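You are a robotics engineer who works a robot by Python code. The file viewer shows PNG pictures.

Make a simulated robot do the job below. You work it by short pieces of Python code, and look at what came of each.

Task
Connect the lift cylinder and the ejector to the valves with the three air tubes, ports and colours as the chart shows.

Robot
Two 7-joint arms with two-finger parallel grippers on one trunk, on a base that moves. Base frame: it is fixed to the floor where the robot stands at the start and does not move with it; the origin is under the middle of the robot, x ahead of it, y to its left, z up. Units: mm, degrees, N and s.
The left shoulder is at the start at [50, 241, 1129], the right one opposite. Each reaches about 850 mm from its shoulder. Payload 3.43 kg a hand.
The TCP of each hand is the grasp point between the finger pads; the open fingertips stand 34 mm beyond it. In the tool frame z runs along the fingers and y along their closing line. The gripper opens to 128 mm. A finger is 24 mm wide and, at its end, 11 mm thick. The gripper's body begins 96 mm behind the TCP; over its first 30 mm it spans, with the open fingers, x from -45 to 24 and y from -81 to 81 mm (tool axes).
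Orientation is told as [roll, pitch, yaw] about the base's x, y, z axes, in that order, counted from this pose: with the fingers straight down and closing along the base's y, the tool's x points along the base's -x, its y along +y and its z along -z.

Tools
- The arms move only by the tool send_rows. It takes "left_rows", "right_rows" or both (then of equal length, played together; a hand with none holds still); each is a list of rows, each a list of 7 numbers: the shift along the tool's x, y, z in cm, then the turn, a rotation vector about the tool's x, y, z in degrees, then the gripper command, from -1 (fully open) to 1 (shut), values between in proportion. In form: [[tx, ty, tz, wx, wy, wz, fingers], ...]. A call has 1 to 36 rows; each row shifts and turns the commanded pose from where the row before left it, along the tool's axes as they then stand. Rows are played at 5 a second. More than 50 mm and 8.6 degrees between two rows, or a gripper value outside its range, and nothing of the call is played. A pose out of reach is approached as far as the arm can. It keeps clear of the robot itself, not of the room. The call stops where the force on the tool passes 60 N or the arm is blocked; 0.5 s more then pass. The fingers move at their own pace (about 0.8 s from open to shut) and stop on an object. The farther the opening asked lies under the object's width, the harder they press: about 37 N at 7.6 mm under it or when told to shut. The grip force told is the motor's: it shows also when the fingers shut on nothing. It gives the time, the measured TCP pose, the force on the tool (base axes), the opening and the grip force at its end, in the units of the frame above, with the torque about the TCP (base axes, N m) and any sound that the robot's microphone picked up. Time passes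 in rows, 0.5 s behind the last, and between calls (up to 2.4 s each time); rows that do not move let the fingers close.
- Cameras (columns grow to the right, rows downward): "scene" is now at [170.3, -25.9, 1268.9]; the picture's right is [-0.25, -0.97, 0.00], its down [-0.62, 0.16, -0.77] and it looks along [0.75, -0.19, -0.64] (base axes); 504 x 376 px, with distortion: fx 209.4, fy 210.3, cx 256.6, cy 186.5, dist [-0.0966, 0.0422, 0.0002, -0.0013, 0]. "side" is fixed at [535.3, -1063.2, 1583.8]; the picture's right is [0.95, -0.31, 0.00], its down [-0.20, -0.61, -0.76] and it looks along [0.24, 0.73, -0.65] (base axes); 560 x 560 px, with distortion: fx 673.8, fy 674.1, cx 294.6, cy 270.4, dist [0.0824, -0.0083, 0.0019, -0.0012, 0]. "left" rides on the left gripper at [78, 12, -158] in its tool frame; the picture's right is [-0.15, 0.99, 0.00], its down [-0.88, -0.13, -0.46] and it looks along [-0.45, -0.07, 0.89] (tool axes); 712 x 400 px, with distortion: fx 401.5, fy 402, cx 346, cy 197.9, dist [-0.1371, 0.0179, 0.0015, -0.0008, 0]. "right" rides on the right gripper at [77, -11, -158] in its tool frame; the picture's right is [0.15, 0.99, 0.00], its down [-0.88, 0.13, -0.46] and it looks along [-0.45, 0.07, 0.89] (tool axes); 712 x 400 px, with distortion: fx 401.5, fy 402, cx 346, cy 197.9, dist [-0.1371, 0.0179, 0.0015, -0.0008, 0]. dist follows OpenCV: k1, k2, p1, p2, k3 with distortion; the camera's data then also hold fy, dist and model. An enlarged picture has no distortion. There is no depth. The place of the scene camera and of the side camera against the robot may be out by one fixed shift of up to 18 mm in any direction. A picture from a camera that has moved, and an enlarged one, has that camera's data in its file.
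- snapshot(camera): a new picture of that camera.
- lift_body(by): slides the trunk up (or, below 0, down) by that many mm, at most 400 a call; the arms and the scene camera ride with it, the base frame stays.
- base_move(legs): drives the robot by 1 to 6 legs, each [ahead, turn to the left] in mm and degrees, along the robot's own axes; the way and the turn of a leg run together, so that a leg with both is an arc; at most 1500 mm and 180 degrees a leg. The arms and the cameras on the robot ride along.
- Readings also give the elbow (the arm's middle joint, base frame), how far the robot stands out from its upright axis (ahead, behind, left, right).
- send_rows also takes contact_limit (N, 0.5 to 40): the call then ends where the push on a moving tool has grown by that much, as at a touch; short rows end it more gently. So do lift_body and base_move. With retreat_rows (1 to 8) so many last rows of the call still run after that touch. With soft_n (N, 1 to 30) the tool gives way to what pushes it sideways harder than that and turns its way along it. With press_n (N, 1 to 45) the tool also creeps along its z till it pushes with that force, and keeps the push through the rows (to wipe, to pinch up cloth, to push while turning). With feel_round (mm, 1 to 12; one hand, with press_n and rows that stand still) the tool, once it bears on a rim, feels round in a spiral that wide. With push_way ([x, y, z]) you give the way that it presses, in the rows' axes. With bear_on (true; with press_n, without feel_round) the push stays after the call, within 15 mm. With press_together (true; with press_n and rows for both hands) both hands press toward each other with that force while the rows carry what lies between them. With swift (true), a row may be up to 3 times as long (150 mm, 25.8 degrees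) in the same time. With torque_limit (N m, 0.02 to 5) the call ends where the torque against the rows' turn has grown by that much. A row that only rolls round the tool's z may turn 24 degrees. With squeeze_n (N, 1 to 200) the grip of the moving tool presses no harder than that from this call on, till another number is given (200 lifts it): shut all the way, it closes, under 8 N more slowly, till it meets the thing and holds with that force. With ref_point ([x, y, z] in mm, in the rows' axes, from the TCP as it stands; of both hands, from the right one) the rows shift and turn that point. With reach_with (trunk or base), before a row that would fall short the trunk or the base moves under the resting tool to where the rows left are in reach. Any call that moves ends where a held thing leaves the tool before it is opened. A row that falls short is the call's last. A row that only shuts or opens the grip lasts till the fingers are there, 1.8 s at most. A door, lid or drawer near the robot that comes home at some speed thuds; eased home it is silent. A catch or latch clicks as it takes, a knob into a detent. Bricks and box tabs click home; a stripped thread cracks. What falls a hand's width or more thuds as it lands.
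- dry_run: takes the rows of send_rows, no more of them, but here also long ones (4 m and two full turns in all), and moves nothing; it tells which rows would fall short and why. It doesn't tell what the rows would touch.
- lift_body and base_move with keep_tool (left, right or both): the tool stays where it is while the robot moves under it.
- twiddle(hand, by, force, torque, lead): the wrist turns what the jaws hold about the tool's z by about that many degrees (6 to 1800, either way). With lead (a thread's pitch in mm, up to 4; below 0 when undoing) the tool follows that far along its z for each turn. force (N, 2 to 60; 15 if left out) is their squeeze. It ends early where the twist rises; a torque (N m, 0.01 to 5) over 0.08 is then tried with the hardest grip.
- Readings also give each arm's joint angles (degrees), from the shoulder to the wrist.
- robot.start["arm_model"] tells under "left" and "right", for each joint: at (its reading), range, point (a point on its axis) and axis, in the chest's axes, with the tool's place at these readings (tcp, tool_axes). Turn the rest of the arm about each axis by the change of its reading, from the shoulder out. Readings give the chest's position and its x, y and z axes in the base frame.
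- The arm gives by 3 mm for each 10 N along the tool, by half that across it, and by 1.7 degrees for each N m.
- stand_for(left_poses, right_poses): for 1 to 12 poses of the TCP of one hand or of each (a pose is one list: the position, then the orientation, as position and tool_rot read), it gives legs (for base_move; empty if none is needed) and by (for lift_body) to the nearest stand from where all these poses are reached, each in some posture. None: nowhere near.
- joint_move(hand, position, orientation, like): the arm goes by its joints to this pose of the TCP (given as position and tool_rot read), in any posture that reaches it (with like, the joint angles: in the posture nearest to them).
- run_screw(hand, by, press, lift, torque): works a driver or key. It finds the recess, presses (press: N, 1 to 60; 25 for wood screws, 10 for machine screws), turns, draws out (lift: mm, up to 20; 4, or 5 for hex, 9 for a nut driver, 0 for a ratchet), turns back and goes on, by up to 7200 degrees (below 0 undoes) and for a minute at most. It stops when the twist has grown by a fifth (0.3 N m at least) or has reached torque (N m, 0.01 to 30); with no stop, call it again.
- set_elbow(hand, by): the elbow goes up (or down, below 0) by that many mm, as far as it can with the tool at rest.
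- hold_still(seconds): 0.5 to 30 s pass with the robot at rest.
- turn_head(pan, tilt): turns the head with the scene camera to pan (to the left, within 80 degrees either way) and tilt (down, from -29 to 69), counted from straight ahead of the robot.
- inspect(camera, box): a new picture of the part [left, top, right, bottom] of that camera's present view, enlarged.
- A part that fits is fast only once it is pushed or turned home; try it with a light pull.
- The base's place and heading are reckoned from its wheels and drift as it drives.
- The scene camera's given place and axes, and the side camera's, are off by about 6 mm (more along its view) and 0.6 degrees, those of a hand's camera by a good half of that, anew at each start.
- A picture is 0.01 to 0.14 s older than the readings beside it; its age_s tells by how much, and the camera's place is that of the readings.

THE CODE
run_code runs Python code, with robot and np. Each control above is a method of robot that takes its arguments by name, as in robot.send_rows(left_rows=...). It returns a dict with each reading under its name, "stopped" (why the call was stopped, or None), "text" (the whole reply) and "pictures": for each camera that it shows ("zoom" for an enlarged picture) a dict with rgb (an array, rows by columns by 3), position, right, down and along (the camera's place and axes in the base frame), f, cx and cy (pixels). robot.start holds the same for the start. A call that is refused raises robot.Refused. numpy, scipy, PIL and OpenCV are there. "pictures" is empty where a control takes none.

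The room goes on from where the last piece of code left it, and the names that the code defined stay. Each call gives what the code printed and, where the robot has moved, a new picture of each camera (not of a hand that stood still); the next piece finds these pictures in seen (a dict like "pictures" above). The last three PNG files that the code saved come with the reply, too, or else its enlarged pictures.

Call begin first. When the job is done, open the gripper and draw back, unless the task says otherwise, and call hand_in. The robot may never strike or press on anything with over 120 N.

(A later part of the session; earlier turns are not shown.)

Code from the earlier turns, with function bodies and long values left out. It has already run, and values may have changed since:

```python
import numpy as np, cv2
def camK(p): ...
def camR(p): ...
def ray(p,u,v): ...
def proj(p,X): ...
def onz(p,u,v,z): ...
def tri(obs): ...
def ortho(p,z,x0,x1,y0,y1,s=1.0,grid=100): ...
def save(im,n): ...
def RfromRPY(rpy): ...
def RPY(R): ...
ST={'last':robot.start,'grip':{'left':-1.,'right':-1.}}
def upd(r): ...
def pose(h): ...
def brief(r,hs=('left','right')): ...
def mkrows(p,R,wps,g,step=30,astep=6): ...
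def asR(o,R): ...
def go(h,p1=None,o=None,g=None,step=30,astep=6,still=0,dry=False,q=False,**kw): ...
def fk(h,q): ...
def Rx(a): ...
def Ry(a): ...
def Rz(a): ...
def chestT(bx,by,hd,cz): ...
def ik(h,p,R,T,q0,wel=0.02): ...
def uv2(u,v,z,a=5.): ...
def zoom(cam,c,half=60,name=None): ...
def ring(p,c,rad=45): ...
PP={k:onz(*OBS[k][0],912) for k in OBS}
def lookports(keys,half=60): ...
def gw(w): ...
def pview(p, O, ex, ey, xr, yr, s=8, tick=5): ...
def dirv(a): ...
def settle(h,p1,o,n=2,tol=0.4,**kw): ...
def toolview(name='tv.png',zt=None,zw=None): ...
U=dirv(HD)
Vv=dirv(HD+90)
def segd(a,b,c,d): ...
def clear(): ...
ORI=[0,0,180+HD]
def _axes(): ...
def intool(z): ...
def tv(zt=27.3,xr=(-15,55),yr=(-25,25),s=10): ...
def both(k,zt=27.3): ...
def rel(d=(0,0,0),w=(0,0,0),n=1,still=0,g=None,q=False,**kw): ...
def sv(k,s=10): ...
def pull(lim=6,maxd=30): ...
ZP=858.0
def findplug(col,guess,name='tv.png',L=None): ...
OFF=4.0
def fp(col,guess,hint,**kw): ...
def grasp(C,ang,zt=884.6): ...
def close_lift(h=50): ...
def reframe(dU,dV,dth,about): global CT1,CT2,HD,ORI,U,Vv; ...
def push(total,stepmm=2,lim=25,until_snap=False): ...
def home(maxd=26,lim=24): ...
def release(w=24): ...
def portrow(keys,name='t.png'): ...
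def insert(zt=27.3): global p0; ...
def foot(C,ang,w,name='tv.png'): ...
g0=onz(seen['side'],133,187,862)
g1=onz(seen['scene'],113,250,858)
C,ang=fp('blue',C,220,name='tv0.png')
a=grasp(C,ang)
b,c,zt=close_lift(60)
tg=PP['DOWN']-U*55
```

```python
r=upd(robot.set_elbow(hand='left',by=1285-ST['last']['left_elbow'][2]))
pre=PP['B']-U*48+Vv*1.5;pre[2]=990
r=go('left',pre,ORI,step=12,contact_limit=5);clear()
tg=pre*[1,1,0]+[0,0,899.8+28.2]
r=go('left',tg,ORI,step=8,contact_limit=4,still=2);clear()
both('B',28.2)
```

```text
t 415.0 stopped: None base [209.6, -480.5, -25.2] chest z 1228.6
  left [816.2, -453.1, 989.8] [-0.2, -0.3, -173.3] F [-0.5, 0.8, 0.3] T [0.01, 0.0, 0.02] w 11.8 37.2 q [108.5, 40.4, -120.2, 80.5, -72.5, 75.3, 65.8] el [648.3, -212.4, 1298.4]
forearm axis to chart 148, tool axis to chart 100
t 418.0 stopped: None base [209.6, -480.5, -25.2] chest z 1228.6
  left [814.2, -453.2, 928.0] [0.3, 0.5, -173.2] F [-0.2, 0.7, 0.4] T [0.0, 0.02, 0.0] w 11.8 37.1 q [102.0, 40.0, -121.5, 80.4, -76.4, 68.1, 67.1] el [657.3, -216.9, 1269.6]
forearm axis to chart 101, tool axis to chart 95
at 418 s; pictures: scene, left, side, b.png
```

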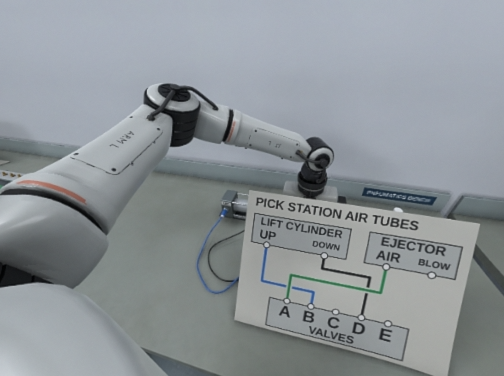

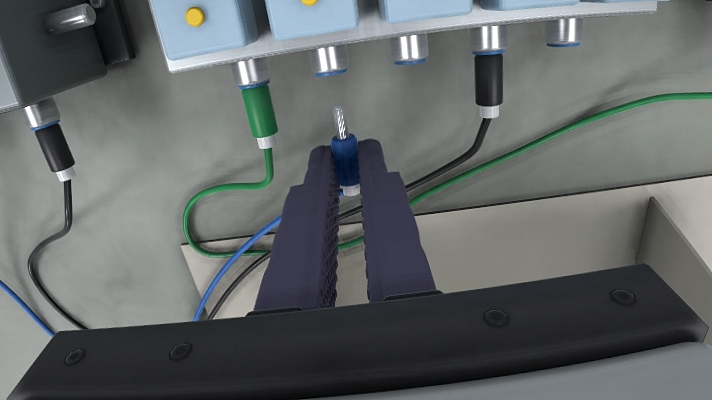

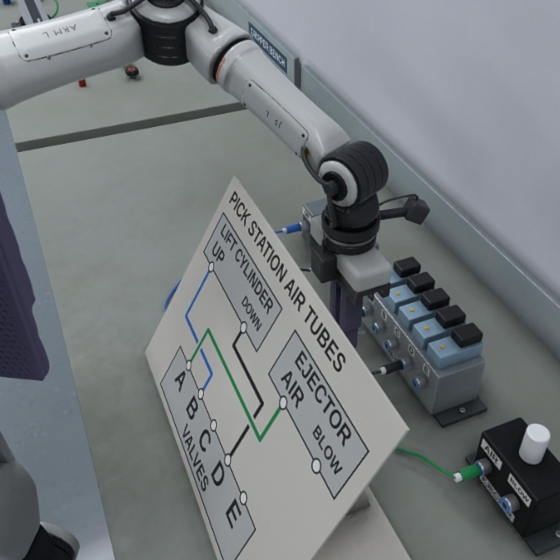

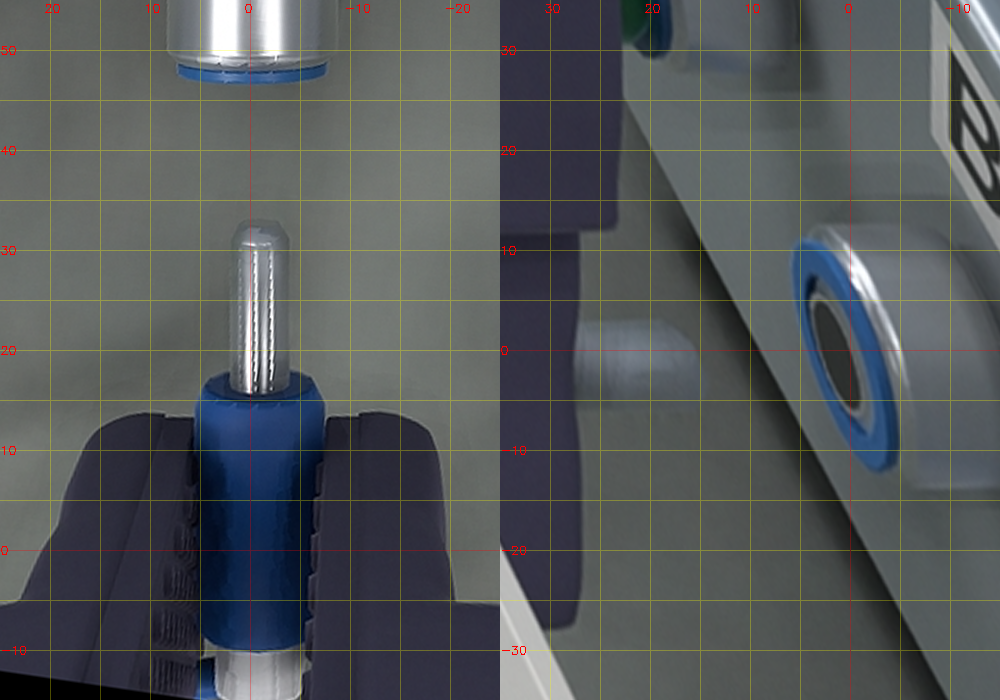

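```python
r=rel((10.5,-0.6,0),n=4,still=2,contact_limit=5)
both('B',28.2)
```

```text
t 419.4 stopped: None base [209.6, -480.5, -25.2] chest z 1228.6
  left [825.2, -451.0, 927.7] [0.3, 0.4, -173.3] F [-0.4, 0.1, 0.1] T [-0.03, -0.01, 0.0] w 11.8 36.8 q [101.3, 39.4, -121.0, 77.4, -75.7, 68.7, 64.9] el [659.6, -222.3, 1267.6]
at 419 s; pictures: scene, left, side, b.png
```

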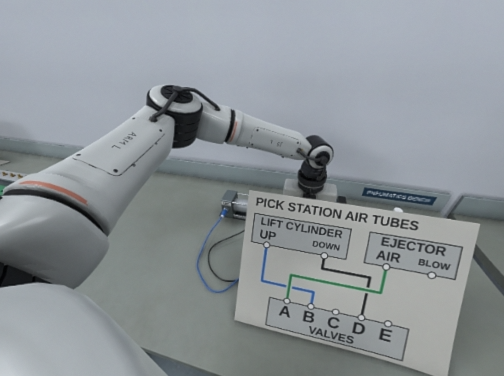

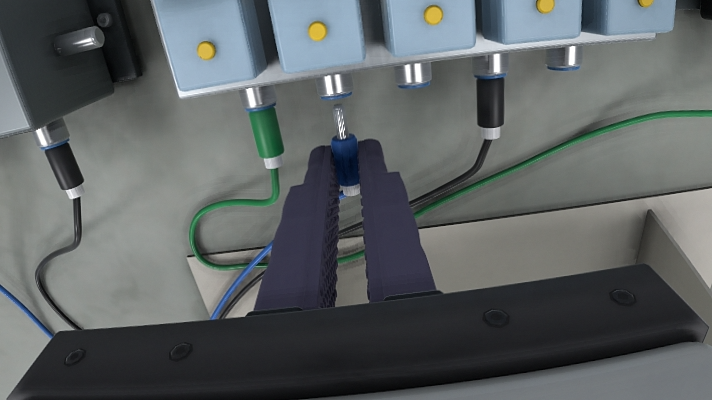

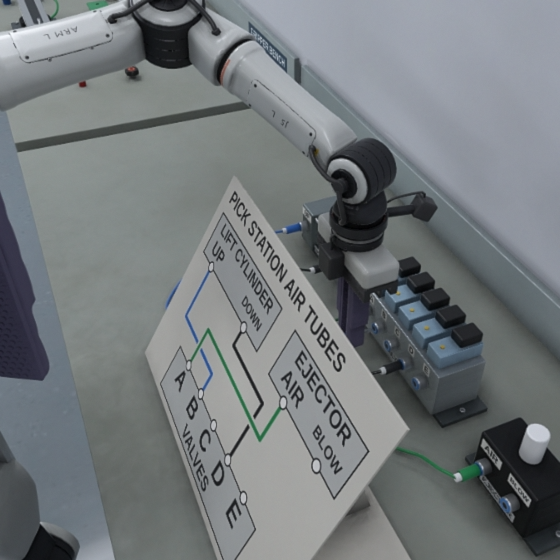

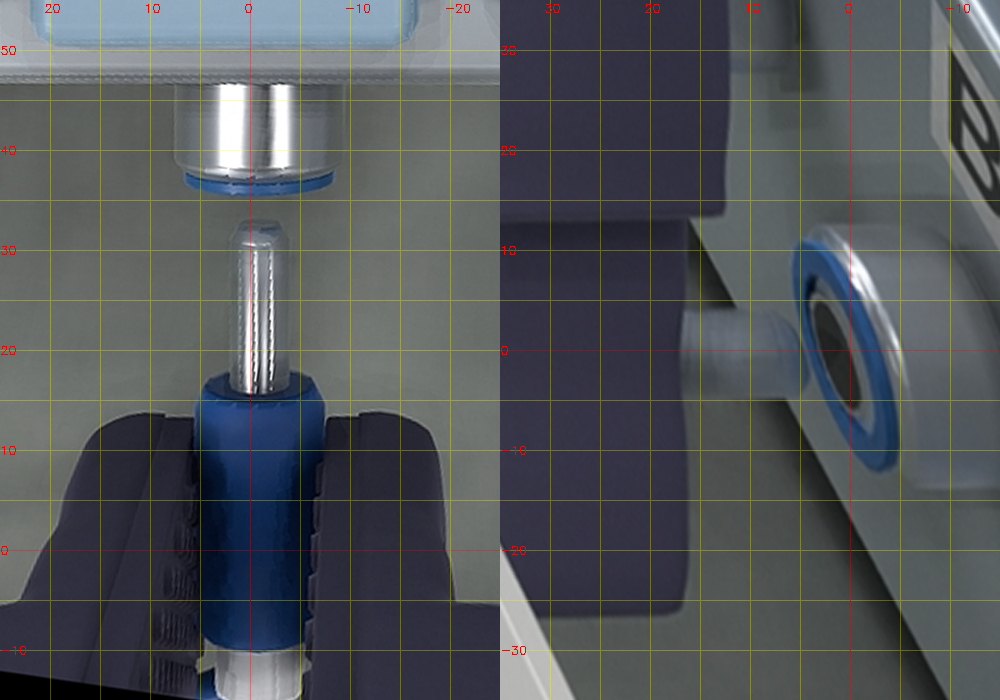

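```python
s=insert(28.2)
```

```text
cmd 2.0 moved [ 1.7 -0.8 -1.1] F [ 0.2  0.  -0.5] None None
cmd 4.0 moved [ 4.8  0.3 -0.4] F [-0.3 -0.5  0.5] None None
cmd 6.0 moved [ 7.8  0.7 -0.9] F [ 0.2 -0.8  0.3] None None
cmd 8.0 moved [10.   0.3  0.6] F [-0.6  0.3  0.8] None None
cmd 10.0 moved [ 9.4  2.2 -1.2] F [-3.3  1.1  1.8] None None
cmd 12.0 moved [10.4 -0.6 -0.2] F [-4.3 -0.3  1.4] None None
cmd 14.0 moved [12.4  1.1 -0.8] F [-3.   1.5  1.4] None None
cmd 2.0 moved [14.8  0.6  0.5] F [-4.5  0.7  2.2] None None
cmd 4.0 moved [13.9 -0.   0.2] F [-7.5 -0.1  1.1] None None
cmd 6.0 moved [16.3  0.9 -1.9] F [-10.5   0.7   0.3] None None
cmd 8.0 moved [17.9  0.7 -1. ] F [-12.7  -1.    0.1] None None
cmd 10.0 moved [21.4  0.5 -1.5] F [-10.2  -0.9  -0.5] None snap
cmd 12.0 moved [20.1  0.7 -1.6] F [-12.3  -1.4   0.8] None None
cmd 14.0 moved [20.2  0.6 -1.7] F [-15.2  -0.7  -2. ] None None
cmd -3.0 moved [20.1  0.6 -1.4] F [-9.1  0.1  1.9] None
cmd -6.0 moved [19.9  0.5 -1.1] F [-4.9  1.   3. ] None
cmd -9.0 moved [19.7  0.6 -0.8] F [2.3 0.1 3.8] None
cmd -10.5 moved [21.1  2.5  0.4] F [5.  1.9 2.5] None
cmd -12.0 moved [20.8  2.5  0.6] F [7.3 1.2 4.3] None
at 435 s; pictures: scene, left, side, b.png
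```

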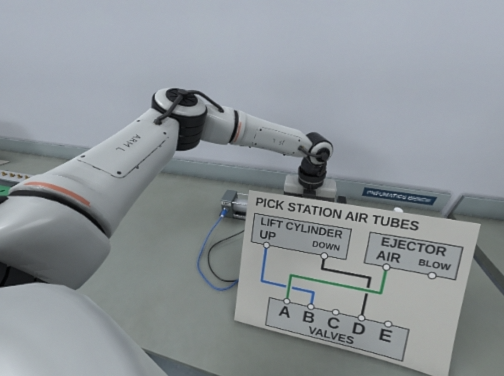

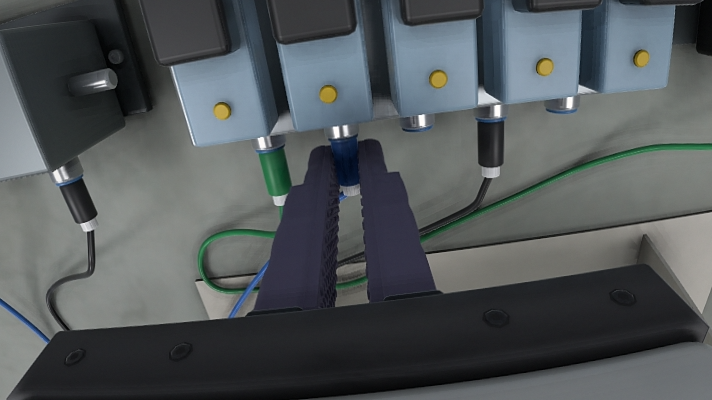

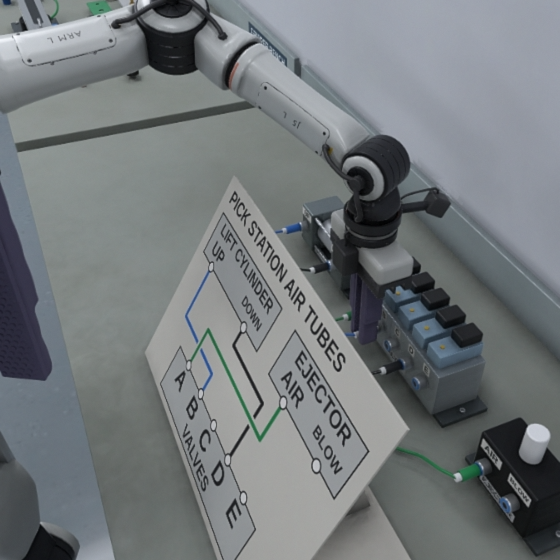

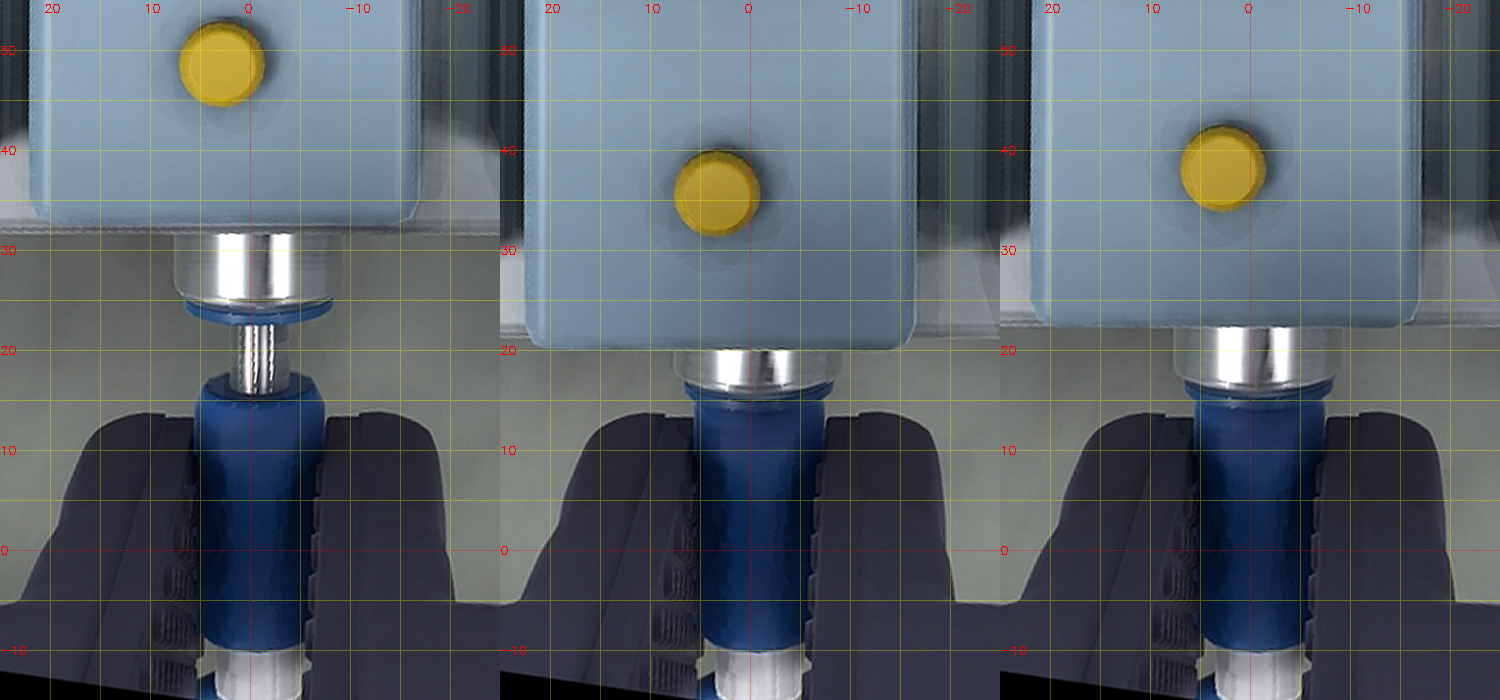

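```python
release(21)
p,R=pose('left')
r=go('left',p*[1,1,0]+[0,0,1120]-U*10,ORI,step=20);clear()
r=go('left',[790,-420,1215],ORI,step=20,dry=True)
save(robot.snapshot(camera='left')['pictures']['left']['rgb'],'top.png')
z=zoom('side',(345,300),100,'zs.png')
```

```text
t 436.8 stopped: None base [209.6, -480.5, -25.2] chest z 1228.7
  left [846.3, -449.3, 928.5] [0.3, 0.3, -173.3] F [-0.7, 0.4, -0.3] T [0.01, 0.02, 0.03] w 20.7 0.0 q [99.6, 37.8, -119.8, 71.1, -74.4, 69.9, 60.4] el [661.7, -231.9, 1261.5]
t 440.4 stopped: None base [209.6, -480.5, -25.2] chest z 1226.6
  left [842.0, -448.7, 1010.3] [-0.2, 0.1, -173.3] F [0.0, -0.5, -0.1] T [0.03, 0.0, 0.03] w 20.7 0.0 q [109.0, 38.5, -119.4, 73.2, -70.7, 78.4, 60.6] el [650.8, -221.5, 1299.3]
forearm axis to chart 167, tool axis to chart 125
t 442.0 stopped: None base [209.6, -480.5, -25.2] chest z 1226.6
  left [832.8, -450.7, 1120.2] [0.1, -0.2, -173.9] F [-0.4, -0.6, 0.0] T [-0.01, 0.0, 0.01] w 20.7 0.0 q [118.3, 37.6, -114.9, 70.2, -66.8, 91.4, 59.2] el [638.8, -222.9, 1341.1]
forearm axis to chart 238, tool axis to chart 116
every row is in reach
at 442 s; pictures: scene, left, side, top.png, zs.png
```

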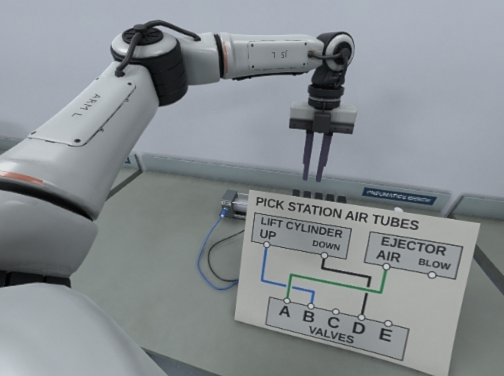

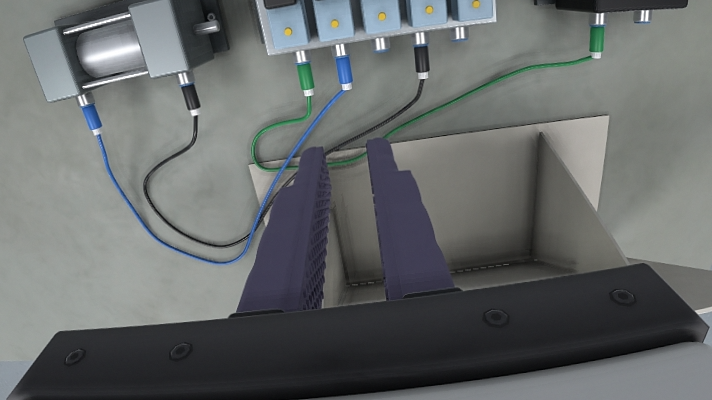

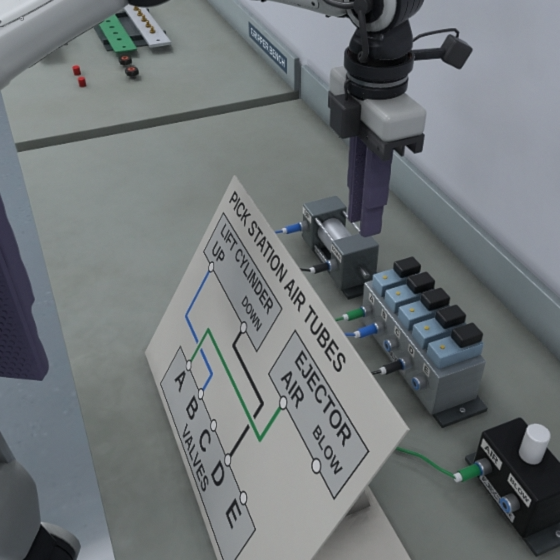

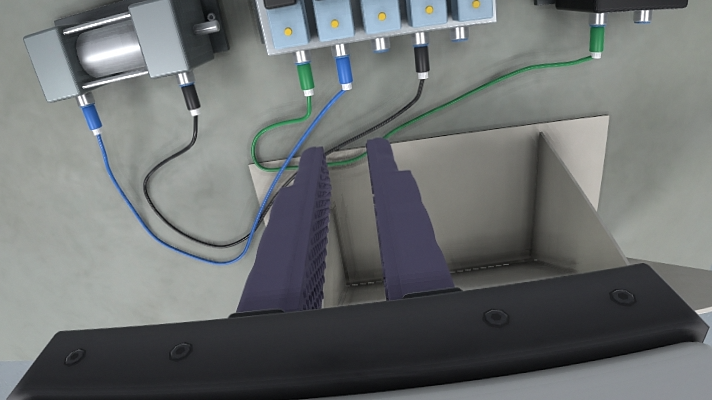

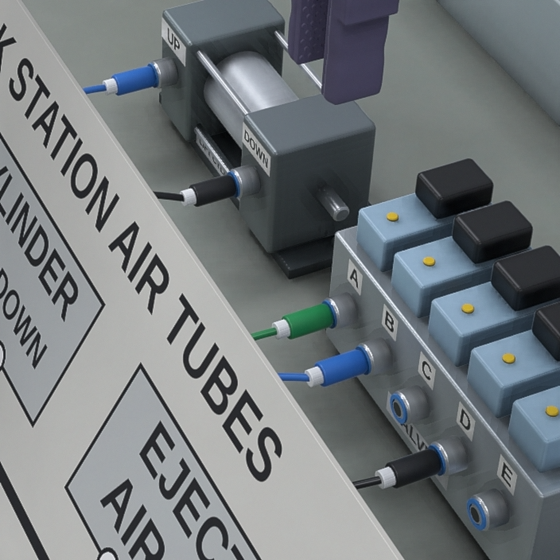

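```python
r=go('left',[800,-420,1215],ORI,step=20,q=True)
r=go('left',[640,-150,1200],[0,0,120],step=25,g=-1.0,still=3);clear()
r=upd(robot.hold_still(seconds=3));brief(r)
z=zoom('side',(345,300),100,'zs.png')
z=zoom('side',(470,470),70,'zs2.png')
z=zoom('scene',(340,270),125,'zs3.png')
```

```text
t 446.1 stopped: None base [209.6, -480.5, -25.2] chest z 1228.9
  left [685.9, -227.8, 1203.5] [-0.2, 0.2, 138.7] F [0.2, 0.4, 0.0] T [0.01, -0.01, 0.0] w 127.7 0.1 q [168.3, 77.9, -136.0, 107.2, -67.4, 115.6, 12.1] el [510.6, -23.9, 1299.6]
forearm axis to chart 342, tool axis to chart 147
t 449.1 stopped: None base [209.6, -480.5, -25.2] chest z 1228.9
  left [685.9, -227.8, 1203.7] [-0.2, 0.2, 138.8] F [1.0, -1.0, 1.0] T [-0.01, -0.01, -0.02] w 127.7 0.1 q [168.1, 77.8, -135.9, 107.1, -67.4, 115.6, 12.2] el [510.7, -25.2, 1300.2]
  right [463.5, -838.4, 1325.7] [0.4, 0.2, -24.8] F [-0.4, -0.7, -0.2] T [0.0, 0.01, -0.01] w 127.9 0.0 q [142.3, 38.9, -100.9, 86.3, -49.3, 114.2, -127.7] el [218.9, -949.0, 1423.8]
at 449 s; pictures: scene, left, side, zs.png, zs2.png, zs3.png
```

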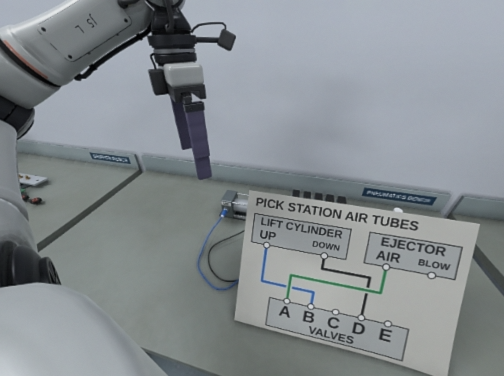

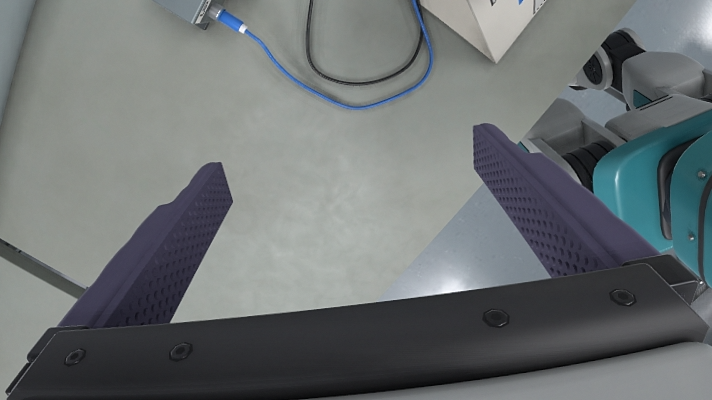

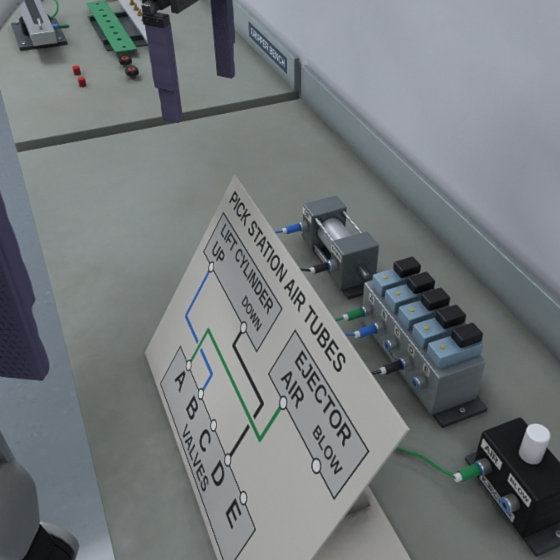

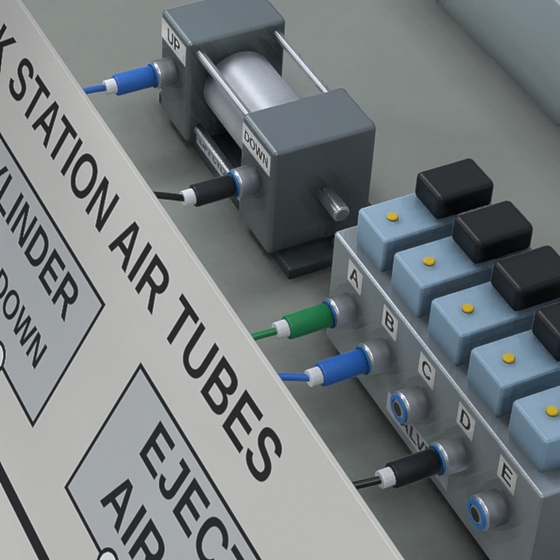

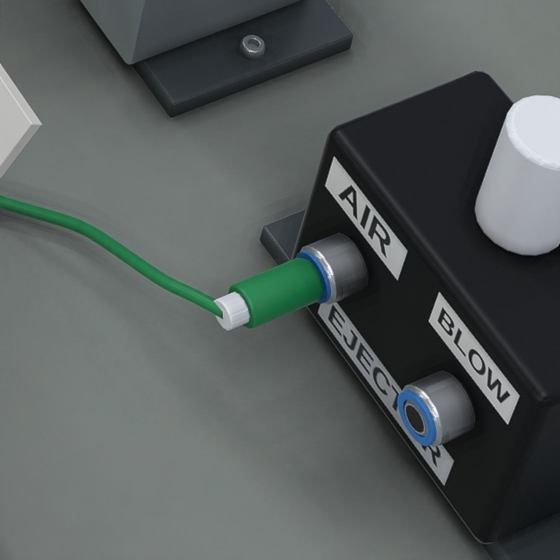

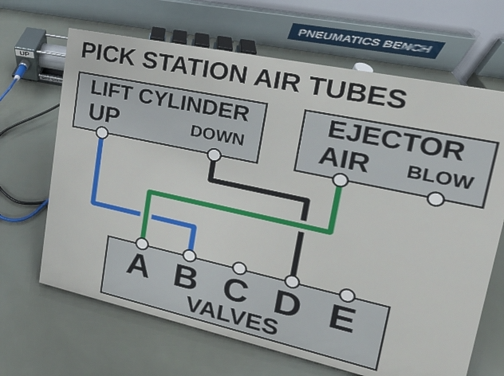

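Request:
hand_in()

```text
Handed in.
```

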